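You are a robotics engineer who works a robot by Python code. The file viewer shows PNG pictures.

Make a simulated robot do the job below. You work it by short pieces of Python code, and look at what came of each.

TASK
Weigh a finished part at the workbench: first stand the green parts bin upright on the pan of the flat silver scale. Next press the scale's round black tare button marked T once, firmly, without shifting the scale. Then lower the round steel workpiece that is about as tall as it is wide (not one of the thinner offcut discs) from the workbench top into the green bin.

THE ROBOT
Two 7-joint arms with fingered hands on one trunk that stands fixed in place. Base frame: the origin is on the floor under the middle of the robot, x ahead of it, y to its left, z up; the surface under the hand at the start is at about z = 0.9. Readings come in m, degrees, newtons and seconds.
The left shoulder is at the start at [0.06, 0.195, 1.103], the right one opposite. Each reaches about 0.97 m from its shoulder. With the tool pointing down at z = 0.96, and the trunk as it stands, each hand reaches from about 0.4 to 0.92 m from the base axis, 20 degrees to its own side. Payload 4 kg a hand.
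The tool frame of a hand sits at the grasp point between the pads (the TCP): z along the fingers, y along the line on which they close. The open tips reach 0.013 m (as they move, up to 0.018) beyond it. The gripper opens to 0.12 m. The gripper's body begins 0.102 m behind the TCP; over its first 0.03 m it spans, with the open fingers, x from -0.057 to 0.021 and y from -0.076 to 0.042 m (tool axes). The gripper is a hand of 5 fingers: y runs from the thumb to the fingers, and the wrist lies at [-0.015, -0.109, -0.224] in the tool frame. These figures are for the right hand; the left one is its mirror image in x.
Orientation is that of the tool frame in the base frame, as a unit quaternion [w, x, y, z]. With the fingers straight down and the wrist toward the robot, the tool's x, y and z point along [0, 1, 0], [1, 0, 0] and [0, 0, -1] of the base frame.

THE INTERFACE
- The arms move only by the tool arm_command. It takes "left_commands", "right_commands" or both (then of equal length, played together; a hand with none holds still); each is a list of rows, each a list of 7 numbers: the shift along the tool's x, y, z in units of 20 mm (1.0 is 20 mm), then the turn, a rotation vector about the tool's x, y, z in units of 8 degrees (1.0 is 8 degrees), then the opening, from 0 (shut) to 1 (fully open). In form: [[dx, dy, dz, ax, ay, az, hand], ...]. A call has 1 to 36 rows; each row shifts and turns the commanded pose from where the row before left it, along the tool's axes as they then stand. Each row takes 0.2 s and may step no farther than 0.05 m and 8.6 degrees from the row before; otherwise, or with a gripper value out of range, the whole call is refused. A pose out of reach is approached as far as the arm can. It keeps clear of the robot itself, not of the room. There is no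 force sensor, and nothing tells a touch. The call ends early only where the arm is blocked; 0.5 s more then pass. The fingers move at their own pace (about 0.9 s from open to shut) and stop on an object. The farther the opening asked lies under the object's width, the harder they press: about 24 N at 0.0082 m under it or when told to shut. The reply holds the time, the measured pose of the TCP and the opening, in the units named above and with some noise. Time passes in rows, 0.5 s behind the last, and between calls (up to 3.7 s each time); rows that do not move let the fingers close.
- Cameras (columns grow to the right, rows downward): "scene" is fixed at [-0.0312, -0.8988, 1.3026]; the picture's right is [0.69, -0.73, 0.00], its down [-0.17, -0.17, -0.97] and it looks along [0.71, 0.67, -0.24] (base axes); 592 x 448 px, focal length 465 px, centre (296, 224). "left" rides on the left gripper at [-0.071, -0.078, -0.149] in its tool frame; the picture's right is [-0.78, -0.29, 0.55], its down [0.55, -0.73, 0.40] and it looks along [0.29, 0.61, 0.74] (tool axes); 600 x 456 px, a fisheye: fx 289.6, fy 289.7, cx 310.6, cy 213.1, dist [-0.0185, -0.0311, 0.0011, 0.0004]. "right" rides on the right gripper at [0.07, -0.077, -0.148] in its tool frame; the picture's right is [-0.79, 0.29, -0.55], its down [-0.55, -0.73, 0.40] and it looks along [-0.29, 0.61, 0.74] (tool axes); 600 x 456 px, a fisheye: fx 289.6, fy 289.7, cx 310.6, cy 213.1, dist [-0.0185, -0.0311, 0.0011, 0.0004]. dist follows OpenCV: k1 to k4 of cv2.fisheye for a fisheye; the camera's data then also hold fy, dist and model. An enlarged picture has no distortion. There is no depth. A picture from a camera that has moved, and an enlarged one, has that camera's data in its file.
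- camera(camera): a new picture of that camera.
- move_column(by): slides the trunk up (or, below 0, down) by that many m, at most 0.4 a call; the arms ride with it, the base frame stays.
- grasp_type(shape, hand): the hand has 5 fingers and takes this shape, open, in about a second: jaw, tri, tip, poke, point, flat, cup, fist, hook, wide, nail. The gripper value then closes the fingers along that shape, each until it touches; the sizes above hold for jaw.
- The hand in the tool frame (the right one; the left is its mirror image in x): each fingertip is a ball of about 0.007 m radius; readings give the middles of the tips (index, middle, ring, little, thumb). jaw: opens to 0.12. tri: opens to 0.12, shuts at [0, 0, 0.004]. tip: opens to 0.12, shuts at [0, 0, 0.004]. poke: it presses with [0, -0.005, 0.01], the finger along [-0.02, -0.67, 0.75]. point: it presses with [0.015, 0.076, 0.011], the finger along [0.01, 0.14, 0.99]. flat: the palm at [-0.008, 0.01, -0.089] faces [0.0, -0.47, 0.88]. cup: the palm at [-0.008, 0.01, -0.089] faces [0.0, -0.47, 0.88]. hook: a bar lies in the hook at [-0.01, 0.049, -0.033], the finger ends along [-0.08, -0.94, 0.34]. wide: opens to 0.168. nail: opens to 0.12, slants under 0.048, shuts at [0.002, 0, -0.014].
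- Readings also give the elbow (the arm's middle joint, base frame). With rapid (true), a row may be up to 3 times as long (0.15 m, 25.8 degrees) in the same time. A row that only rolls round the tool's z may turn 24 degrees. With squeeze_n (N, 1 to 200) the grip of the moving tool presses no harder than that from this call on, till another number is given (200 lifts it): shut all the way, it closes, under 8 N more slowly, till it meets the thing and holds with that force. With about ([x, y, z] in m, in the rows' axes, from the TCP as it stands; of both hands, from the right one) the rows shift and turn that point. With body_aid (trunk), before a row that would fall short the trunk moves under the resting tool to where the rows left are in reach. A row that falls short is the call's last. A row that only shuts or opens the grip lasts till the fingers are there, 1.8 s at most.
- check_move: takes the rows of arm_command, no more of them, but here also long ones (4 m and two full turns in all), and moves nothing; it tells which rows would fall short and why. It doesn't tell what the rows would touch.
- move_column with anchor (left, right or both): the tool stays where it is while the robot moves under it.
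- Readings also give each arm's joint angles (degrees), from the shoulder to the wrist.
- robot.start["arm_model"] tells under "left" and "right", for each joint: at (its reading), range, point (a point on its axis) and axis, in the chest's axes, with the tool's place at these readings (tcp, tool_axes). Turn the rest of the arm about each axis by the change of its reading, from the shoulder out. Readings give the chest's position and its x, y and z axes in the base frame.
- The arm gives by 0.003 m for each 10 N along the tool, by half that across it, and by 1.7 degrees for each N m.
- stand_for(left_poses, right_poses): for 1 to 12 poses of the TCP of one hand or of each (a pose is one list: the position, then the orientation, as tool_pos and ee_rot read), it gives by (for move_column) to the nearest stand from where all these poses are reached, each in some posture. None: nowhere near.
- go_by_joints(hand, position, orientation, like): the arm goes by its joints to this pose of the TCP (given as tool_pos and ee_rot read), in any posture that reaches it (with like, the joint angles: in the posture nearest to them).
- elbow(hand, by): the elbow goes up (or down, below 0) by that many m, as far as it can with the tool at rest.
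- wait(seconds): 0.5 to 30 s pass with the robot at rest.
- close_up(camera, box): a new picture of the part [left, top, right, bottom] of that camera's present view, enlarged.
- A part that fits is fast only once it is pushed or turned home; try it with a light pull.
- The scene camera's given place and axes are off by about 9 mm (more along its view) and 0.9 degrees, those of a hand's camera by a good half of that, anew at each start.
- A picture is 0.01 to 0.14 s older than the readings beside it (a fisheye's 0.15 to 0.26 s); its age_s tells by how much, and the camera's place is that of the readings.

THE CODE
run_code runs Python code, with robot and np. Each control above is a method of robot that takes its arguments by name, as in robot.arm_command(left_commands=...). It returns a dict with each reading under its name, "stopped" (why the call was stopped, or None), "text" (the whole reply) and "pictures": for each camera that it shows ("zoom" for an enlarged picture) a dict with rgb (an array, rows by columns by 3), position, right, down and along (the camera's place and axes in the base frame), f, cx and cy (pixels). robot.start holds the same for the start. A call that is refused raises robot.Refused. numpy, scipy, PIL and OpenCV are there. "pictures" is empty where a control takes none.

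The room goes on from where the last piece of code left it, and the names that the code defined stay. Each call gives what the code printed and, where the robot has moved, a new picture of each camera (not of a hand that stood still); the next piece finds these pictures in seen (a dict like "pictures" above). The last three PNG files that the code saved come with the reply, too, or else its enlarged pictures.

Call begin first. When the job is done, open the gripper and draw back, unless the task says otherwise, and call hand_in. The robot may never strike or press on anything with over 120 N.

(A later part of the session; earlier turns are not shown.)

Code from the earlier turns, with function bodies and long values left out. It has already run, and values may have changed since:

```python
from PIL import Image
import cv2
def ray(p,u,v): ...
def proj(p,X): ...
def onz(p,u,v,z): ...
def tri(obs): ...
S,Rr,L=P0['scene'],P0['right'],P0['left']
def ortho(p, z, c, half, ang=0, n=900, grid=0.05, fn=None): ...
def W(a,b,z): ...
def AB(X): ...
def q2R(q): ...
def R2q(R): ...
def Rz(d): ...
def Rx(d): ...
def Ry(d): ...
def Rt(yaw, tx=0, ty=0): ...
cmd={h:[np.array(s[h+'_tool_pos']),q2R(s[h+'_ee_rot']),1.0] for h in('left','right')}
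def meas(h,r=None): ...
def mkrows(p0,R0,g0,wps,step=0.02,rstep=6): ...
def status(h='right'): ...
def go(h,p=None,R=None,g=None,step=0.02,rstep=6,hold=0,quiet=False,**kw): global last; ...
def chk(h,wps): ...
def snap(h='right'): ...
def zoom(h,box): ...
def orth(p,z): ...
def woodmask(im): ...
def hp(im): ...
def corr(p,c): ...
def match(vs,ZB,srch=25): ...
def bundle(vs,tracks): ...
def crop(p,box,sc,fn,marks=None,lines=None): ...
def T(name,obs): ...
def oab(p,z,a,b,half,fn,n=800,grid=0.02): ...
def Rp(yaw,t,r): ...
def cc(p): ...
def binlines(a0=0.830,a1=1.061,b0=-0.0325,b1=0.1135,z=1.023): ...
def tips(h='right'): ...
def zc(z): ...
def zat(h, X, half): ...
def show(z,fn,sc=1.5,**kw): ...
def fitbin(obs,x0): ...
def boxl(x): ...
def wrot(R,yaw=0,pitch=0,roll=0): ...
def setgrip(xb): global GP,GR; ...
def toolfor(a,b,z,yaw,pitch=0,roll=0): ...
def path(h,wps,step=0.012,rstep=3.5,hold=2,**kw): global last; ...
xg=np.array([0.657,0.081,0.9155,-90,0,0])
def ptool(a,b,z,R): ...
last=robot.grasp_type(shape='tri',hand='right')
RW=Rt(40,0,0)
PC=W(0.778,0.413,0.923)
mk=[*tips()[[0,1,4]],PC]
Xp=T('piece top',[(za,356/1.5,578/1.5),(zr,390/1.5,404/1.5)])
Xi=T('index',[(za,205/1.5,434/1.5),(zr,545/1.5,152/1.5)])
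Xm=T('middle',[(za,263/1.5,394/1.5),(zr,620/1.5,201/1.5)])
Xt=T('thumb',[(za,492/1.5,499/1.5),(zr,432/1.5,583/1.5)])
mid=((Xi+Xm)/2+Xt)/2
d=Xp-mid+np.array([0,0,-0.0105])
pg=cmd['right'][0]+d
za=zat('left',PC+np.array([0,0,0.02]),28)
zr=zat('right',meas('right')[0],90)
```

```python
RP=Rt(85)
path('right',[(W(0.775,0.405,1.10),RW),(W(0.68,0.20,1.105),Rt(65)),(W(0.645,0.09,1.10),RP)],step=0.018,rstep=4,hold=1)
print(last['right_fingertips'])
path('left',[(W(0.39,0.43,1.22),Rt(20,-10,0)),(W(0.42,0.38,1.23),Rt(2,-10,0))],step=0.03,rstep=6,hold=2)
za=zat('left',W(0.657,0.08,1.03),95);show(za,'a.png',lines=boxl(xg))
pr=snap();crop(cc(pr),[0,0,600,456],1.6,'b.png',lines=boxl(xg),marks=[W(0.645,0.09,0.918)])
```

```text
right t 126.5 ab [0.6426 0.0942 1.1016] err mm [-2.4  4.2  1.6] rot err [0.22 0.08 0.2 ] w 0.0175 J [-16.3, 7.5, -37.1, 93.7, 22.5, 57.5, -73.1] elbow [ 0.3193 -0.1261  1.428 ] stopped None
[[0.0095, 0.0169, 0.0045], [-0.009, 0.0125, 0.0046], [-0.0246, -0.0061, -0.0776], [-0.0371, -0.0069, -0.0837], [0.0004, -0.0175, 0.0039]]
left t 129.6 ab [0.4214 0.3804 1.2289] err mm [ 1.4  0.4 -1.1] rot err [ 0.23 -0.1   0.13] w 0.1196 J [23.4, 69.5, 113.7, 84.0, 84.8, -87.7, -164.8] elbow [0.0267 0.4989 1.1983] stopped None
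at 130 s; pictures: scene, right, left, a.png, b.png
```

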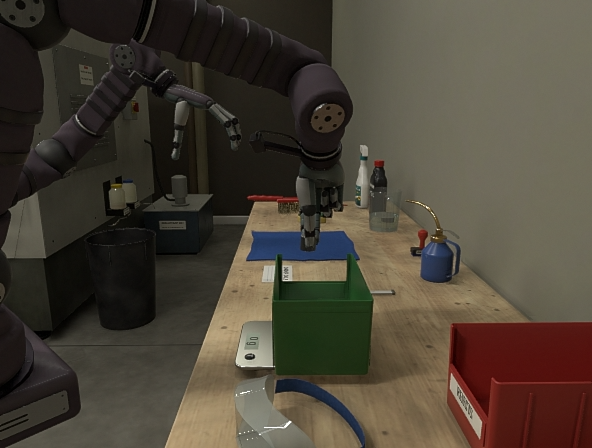

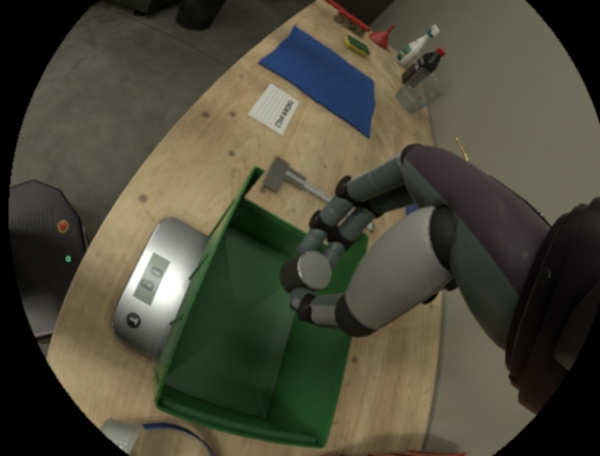

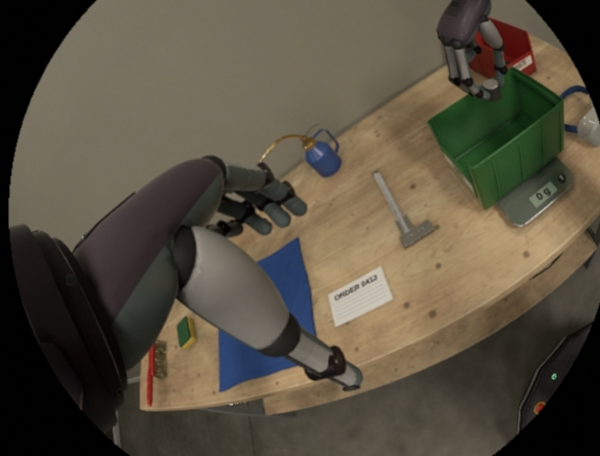

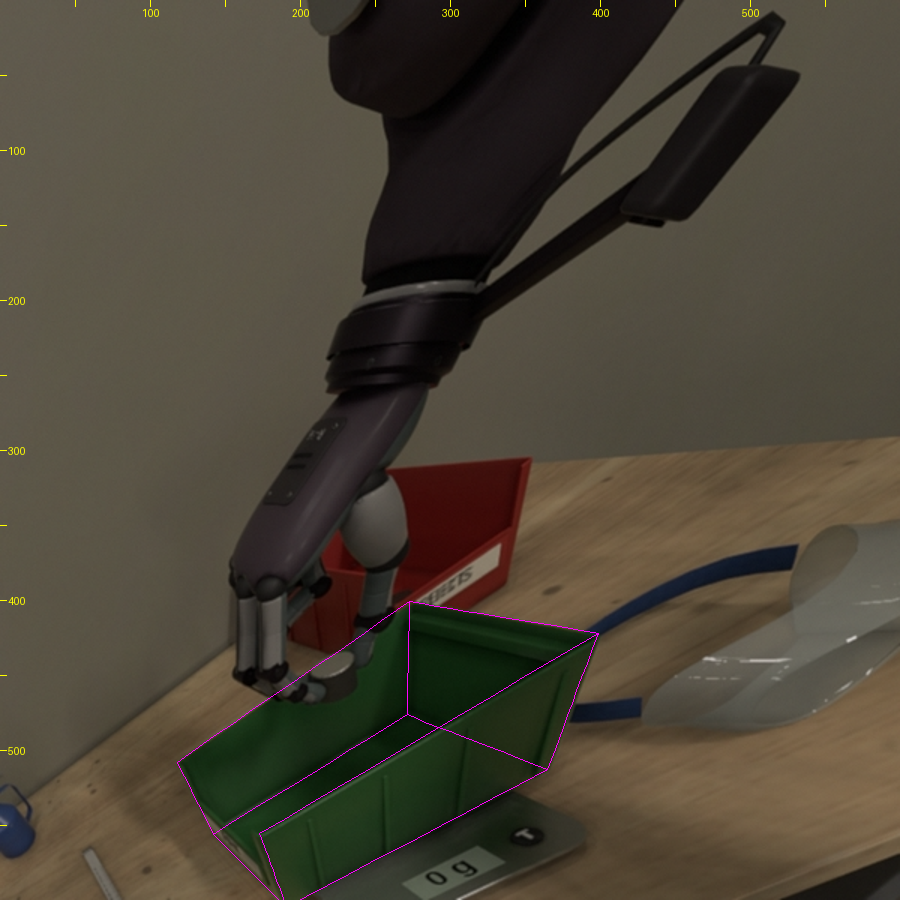

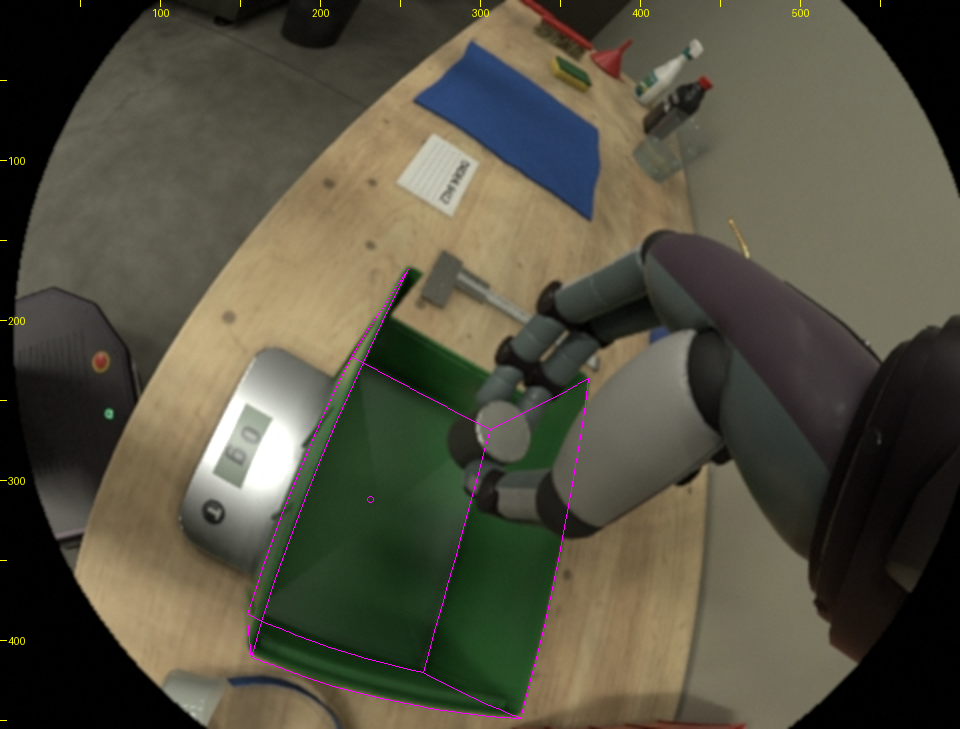

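```python
go('right',W(0.645,0.088,1.0),step=0.015,quiet=True)
go('right',W(0.645,0.088,0.948),step=0.008,hold=2)
print(last['right_fingertips'])
zb=zat('scene',W(0.63,0.05,1.0),120);show(zb,'a.png')
zr=zat('right',meas('right')[0],90);show(zr,'b.png')
```

```text
right t 133.9 ab [0.6431 0.092  0.9492] err mm [-1.9  4.   1.2] rot err [ 0.29 -0.14  0.2 ] w 0.0179 J [-3.2, 20.4, -34.2, 101.1, 41.3, 45.9, -97.7] elbow [ 0.3767 -0.0694  1.4012] stopped None
[[0.0078, 0.0165, 0.0052], [-0.009, 0.0125, 0.0046], [-0.0246, -0.0061, -0.0776], [-0.0371, -0.0069, -0.0837], [-0.0007, -0.018, 0.0039]]
at 134 s; pictures: scene, right, a.png, b.png
```

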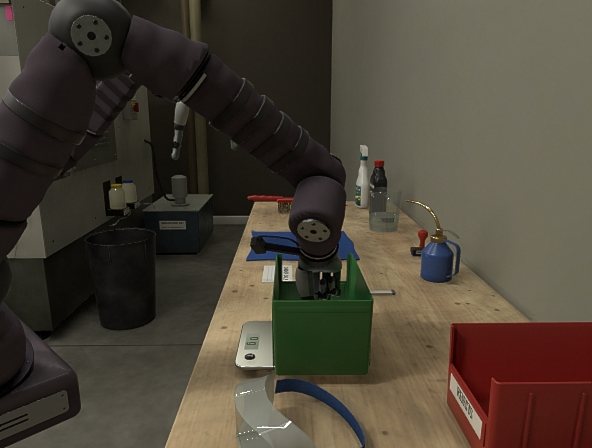

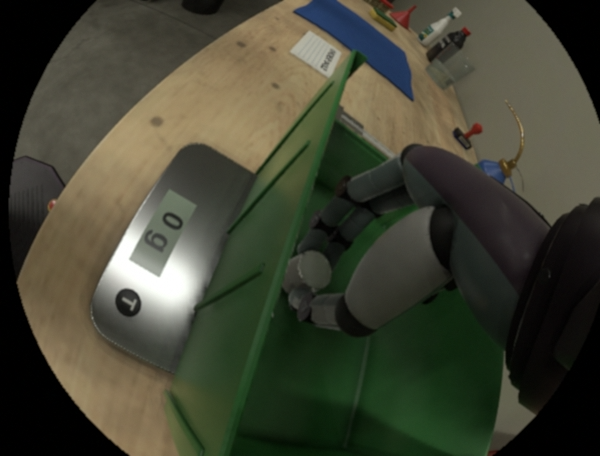

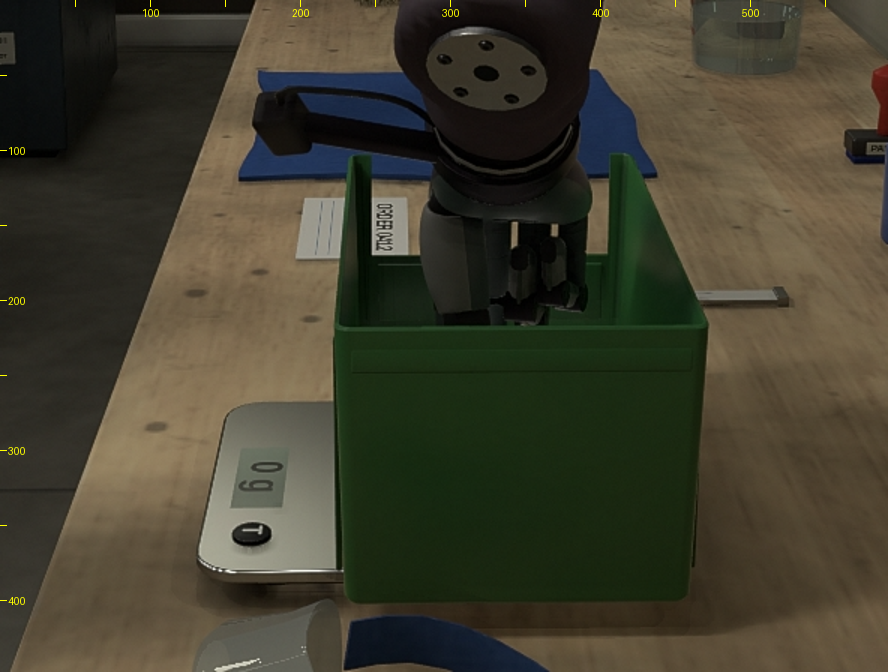

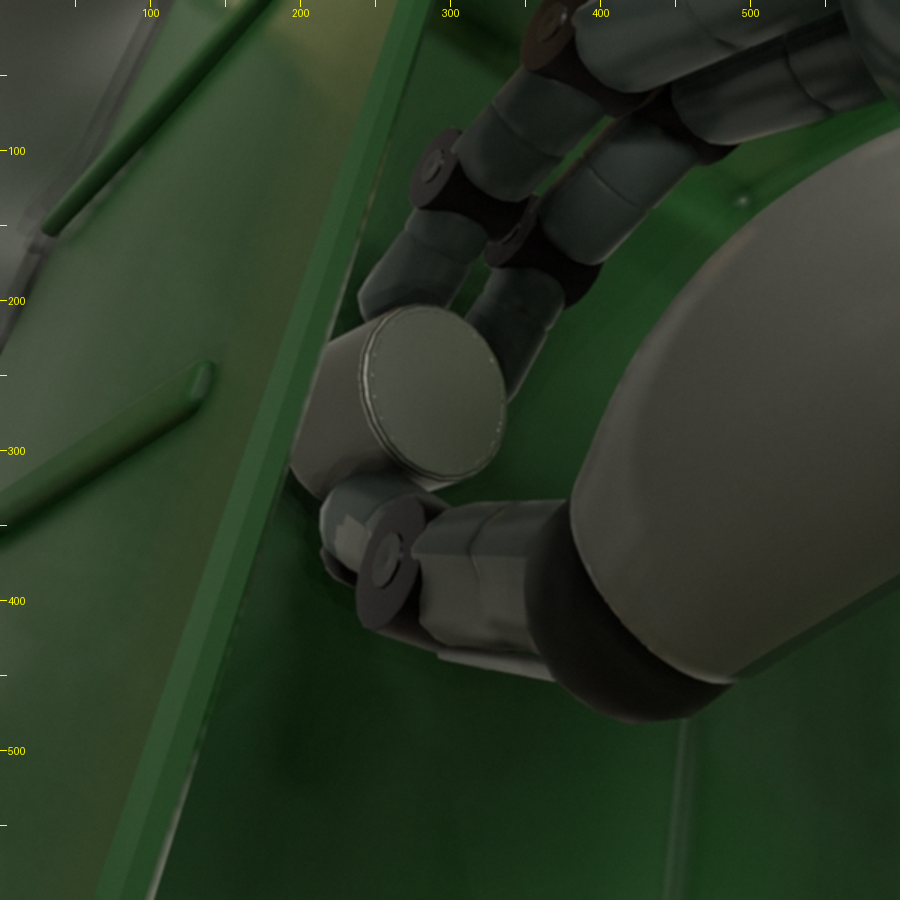

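```python
def disp():
    z=zat('scene',W(0.543,0.08,0.915),30);uv=proj(z,W(0.543,0.082,0.915)).astype(int)
    g=z['rgb'].astype(float).mean(-1)[uv[1]-75:uv[1]+75,uv[0]-50:uv[0]+50];g=cv2.GaussianBlur(g,(0,0),2);return z,g/g.mean()
z0,g0=disp()
for zc_ in np.arange(0.9435,0.9325,-0.0015):
    go('right',W(0.645,0.088,zc_),step=0.002,hold=2,quiet=True)
    z1,g1=disp();df=np.abs(g1-g0).mean();print(round(zc_,4),meas('right')[0][2],round(df,4))
    if df>0.03: break
show(z1,'a.png',sc=1)
```

```text
0.9435 0.9446 0.0019
0.942 0.9443 0.0017
0.9405 0.9427 0.002
0.939 0.9408 0.1306
at 137 s; pictures: scene, right, a.png
```

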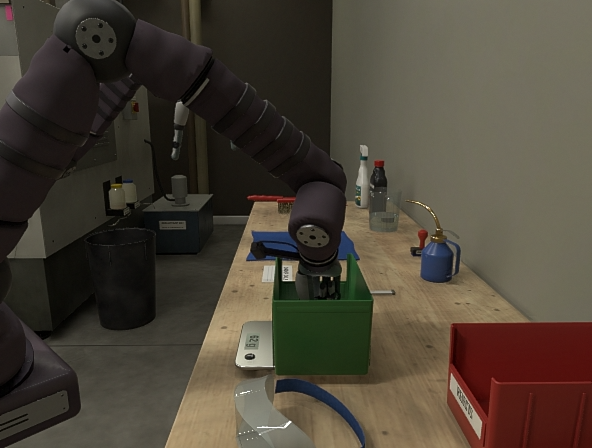

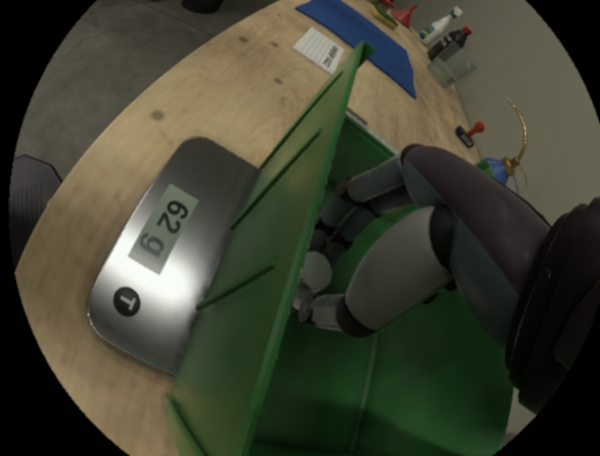

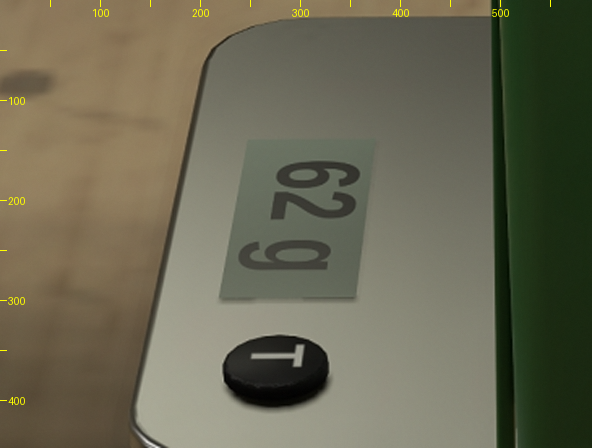

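```python
go('right',W(0.645,0.088,0.9385),step=0.002,quiet=True)
for g in (0.18,0.26,0.42):
    go('right',g=g,hold=2,quiet=True);print(last['right_grip_width'])
print(last['right_fingertips'])
z1,_=disp();show(z1,'a.png',sc=1)
go('right',W(0.645,0.088,0.985),step=0.008,quiet=True)
go('right',W(0.645,0.088,1.12),step=0.018,hold=2)
z1,_=disp();show(z1,'b.png',sc=1)
```

```text
0.0218
0.0314
0.0488
[[0.0089, 0.032, 0.0051], [-0.0086, 0.0322, 0.0044], [-0.0241, -0.0094, -0.0652], [-0.0374, -0.0112, -0.0732], [0.0004, -0.0333, 0.0039]]
right t 144.4 ab [0.6443 0.0916 1.122 ] err mm [-0.7  3.6  2. ] rot err [ 0.29 -0.14  0.2 ] w 0.0488 J [-16.2, 5.8, -35.4, 92.4, 19.7, 59.2, -70.2] elbow [ 0.3109 -0.1346  1.4302] stopped None
at 144 s; pictures: scene, right, a.png, b.png
```

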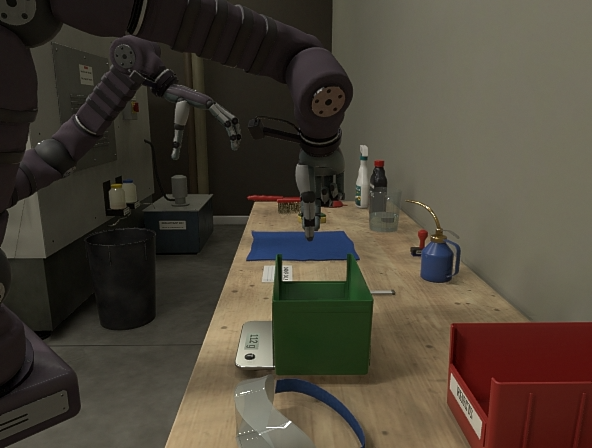

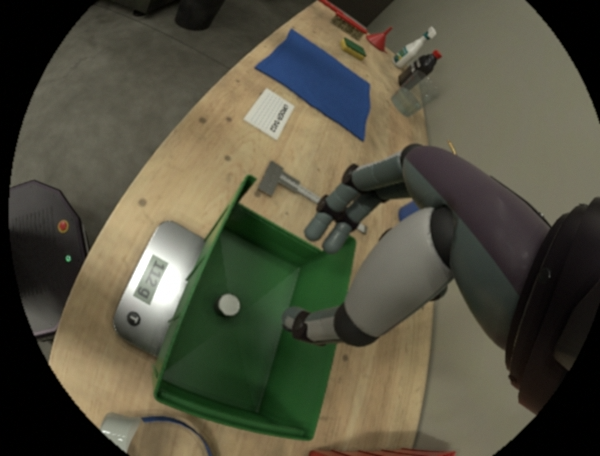

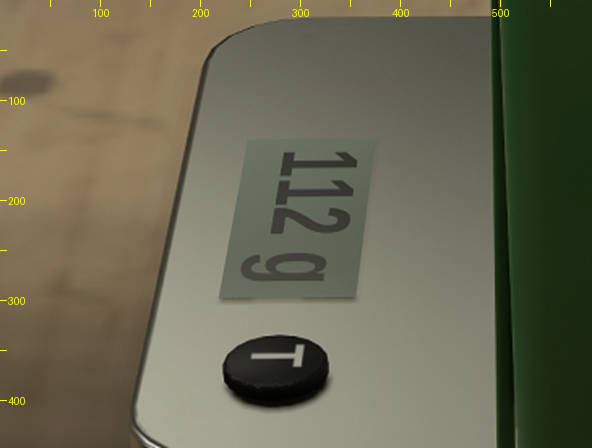

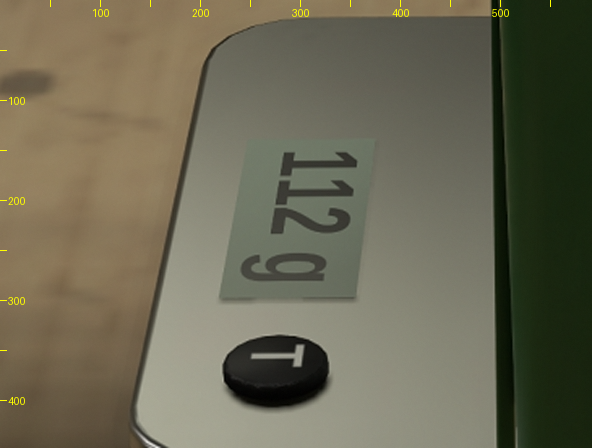

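```python
go('right',W(0.62,0.05,1.22),Rt(70),step=0.025,quiet=True)
go('right',W(0.57,-0.02,1.30),Rt(45),g=1.0,step=0.025)
last=robot.grasp_type(shape='jaw',hand='right')
last=robot.wait(seconds=2)
sn=snap('scene')
d=np.abs(cv2.GaussianBlur(sn['rgb'].astype(float),(0,0),0.8)-cv2.GaussianBlur(S['rgb'].astype(float),(0,0),0.8))
Image.fromarray(np.clip(d*4,0,255).astype(np.uint8)).resize((1184,896)).save('a.png')
zr=zat('right',W(0.64,0.08,0.96),90);show(zr,'b.png')
z1,_=disp();show(z1,'c.png',sc=1)
```

```text
right t 147.7 ab [ 0.5682 -0.0157  1.2994] err mm [-1.8  4.3 -0.6] rot err [-0.    0.11 -0.16] w 0.1119 J [-11.8, -25.3, -8.5, 101.4, -23.3, 66.9, -1.6] elbow [ 0.203  -0.2781  1.4069] stopped None
at 155 s; pictures: scene, right, a.png, b.png, c.png
```

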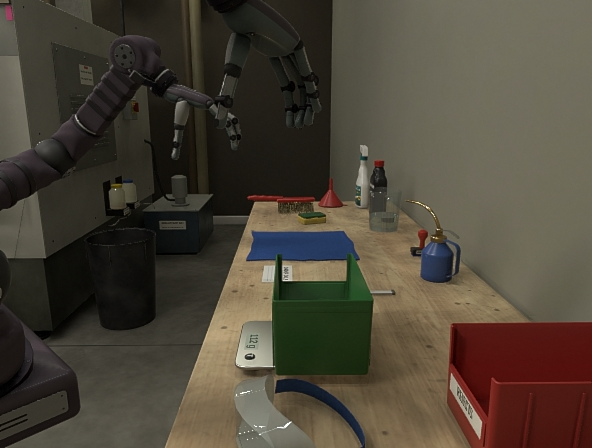

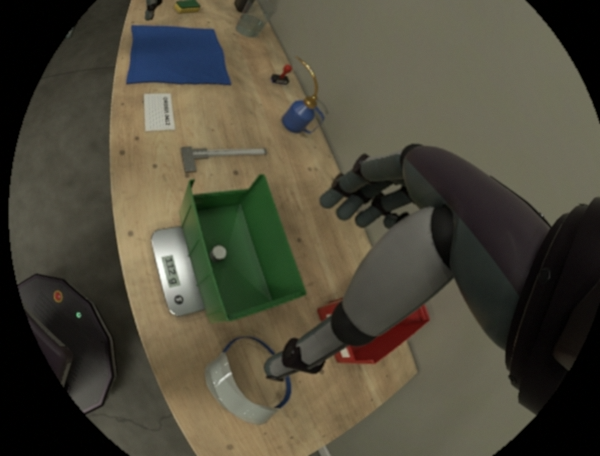

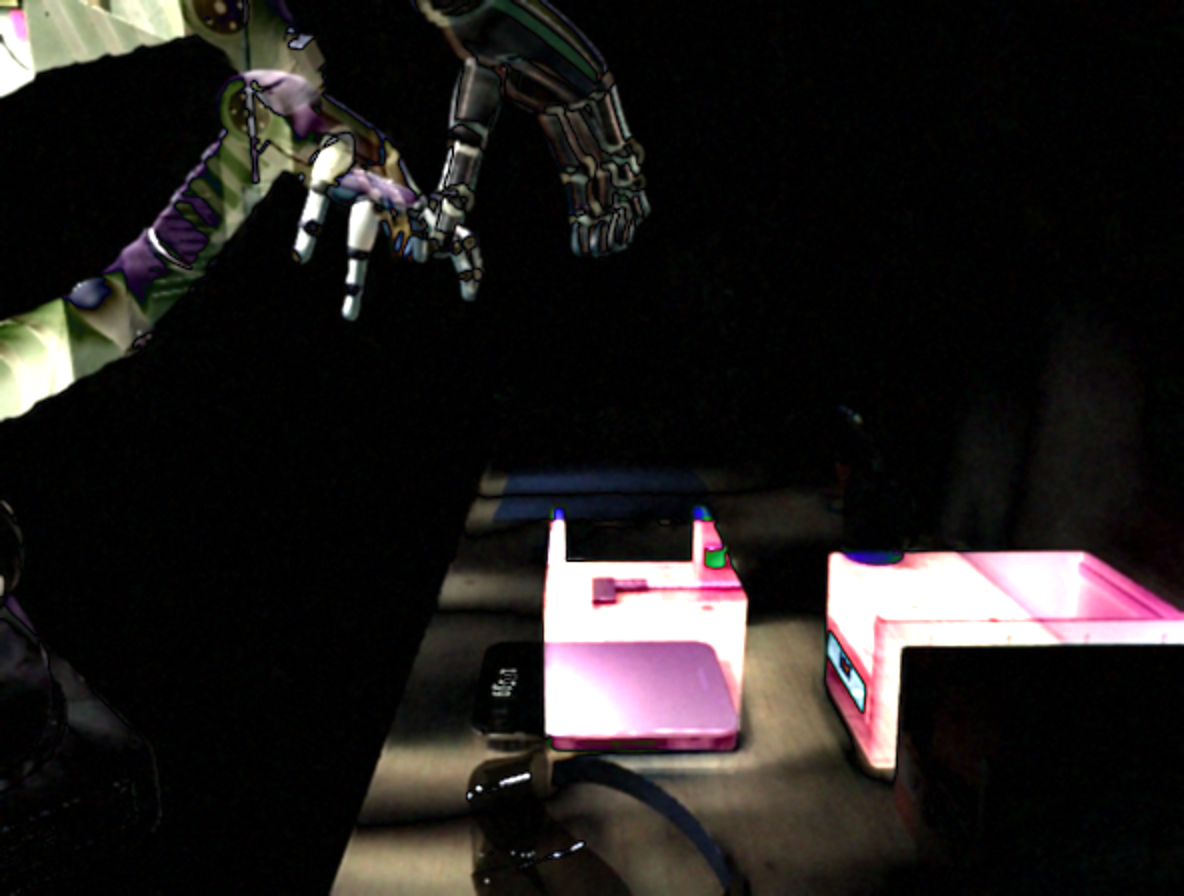

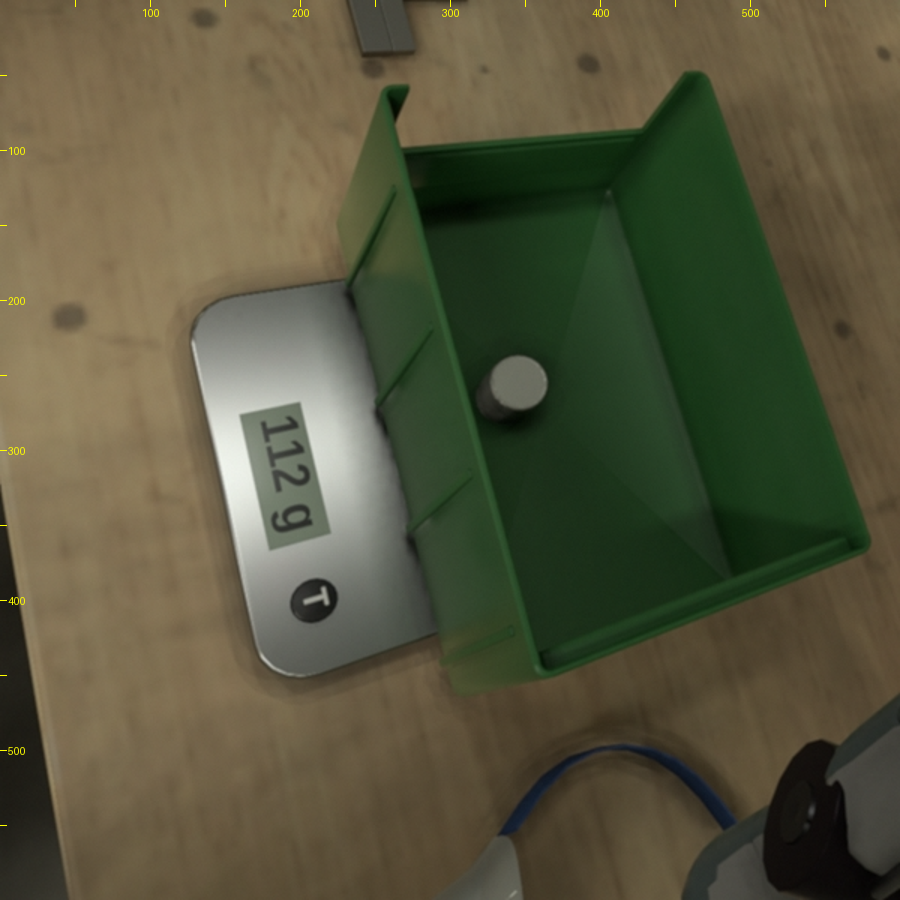

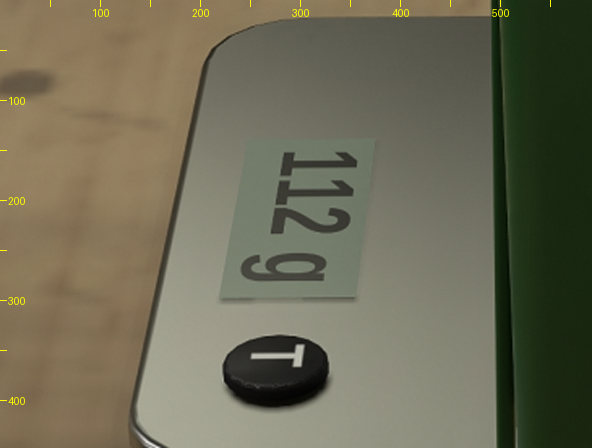

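Request:
hand_in()

```text
Handed in.
```

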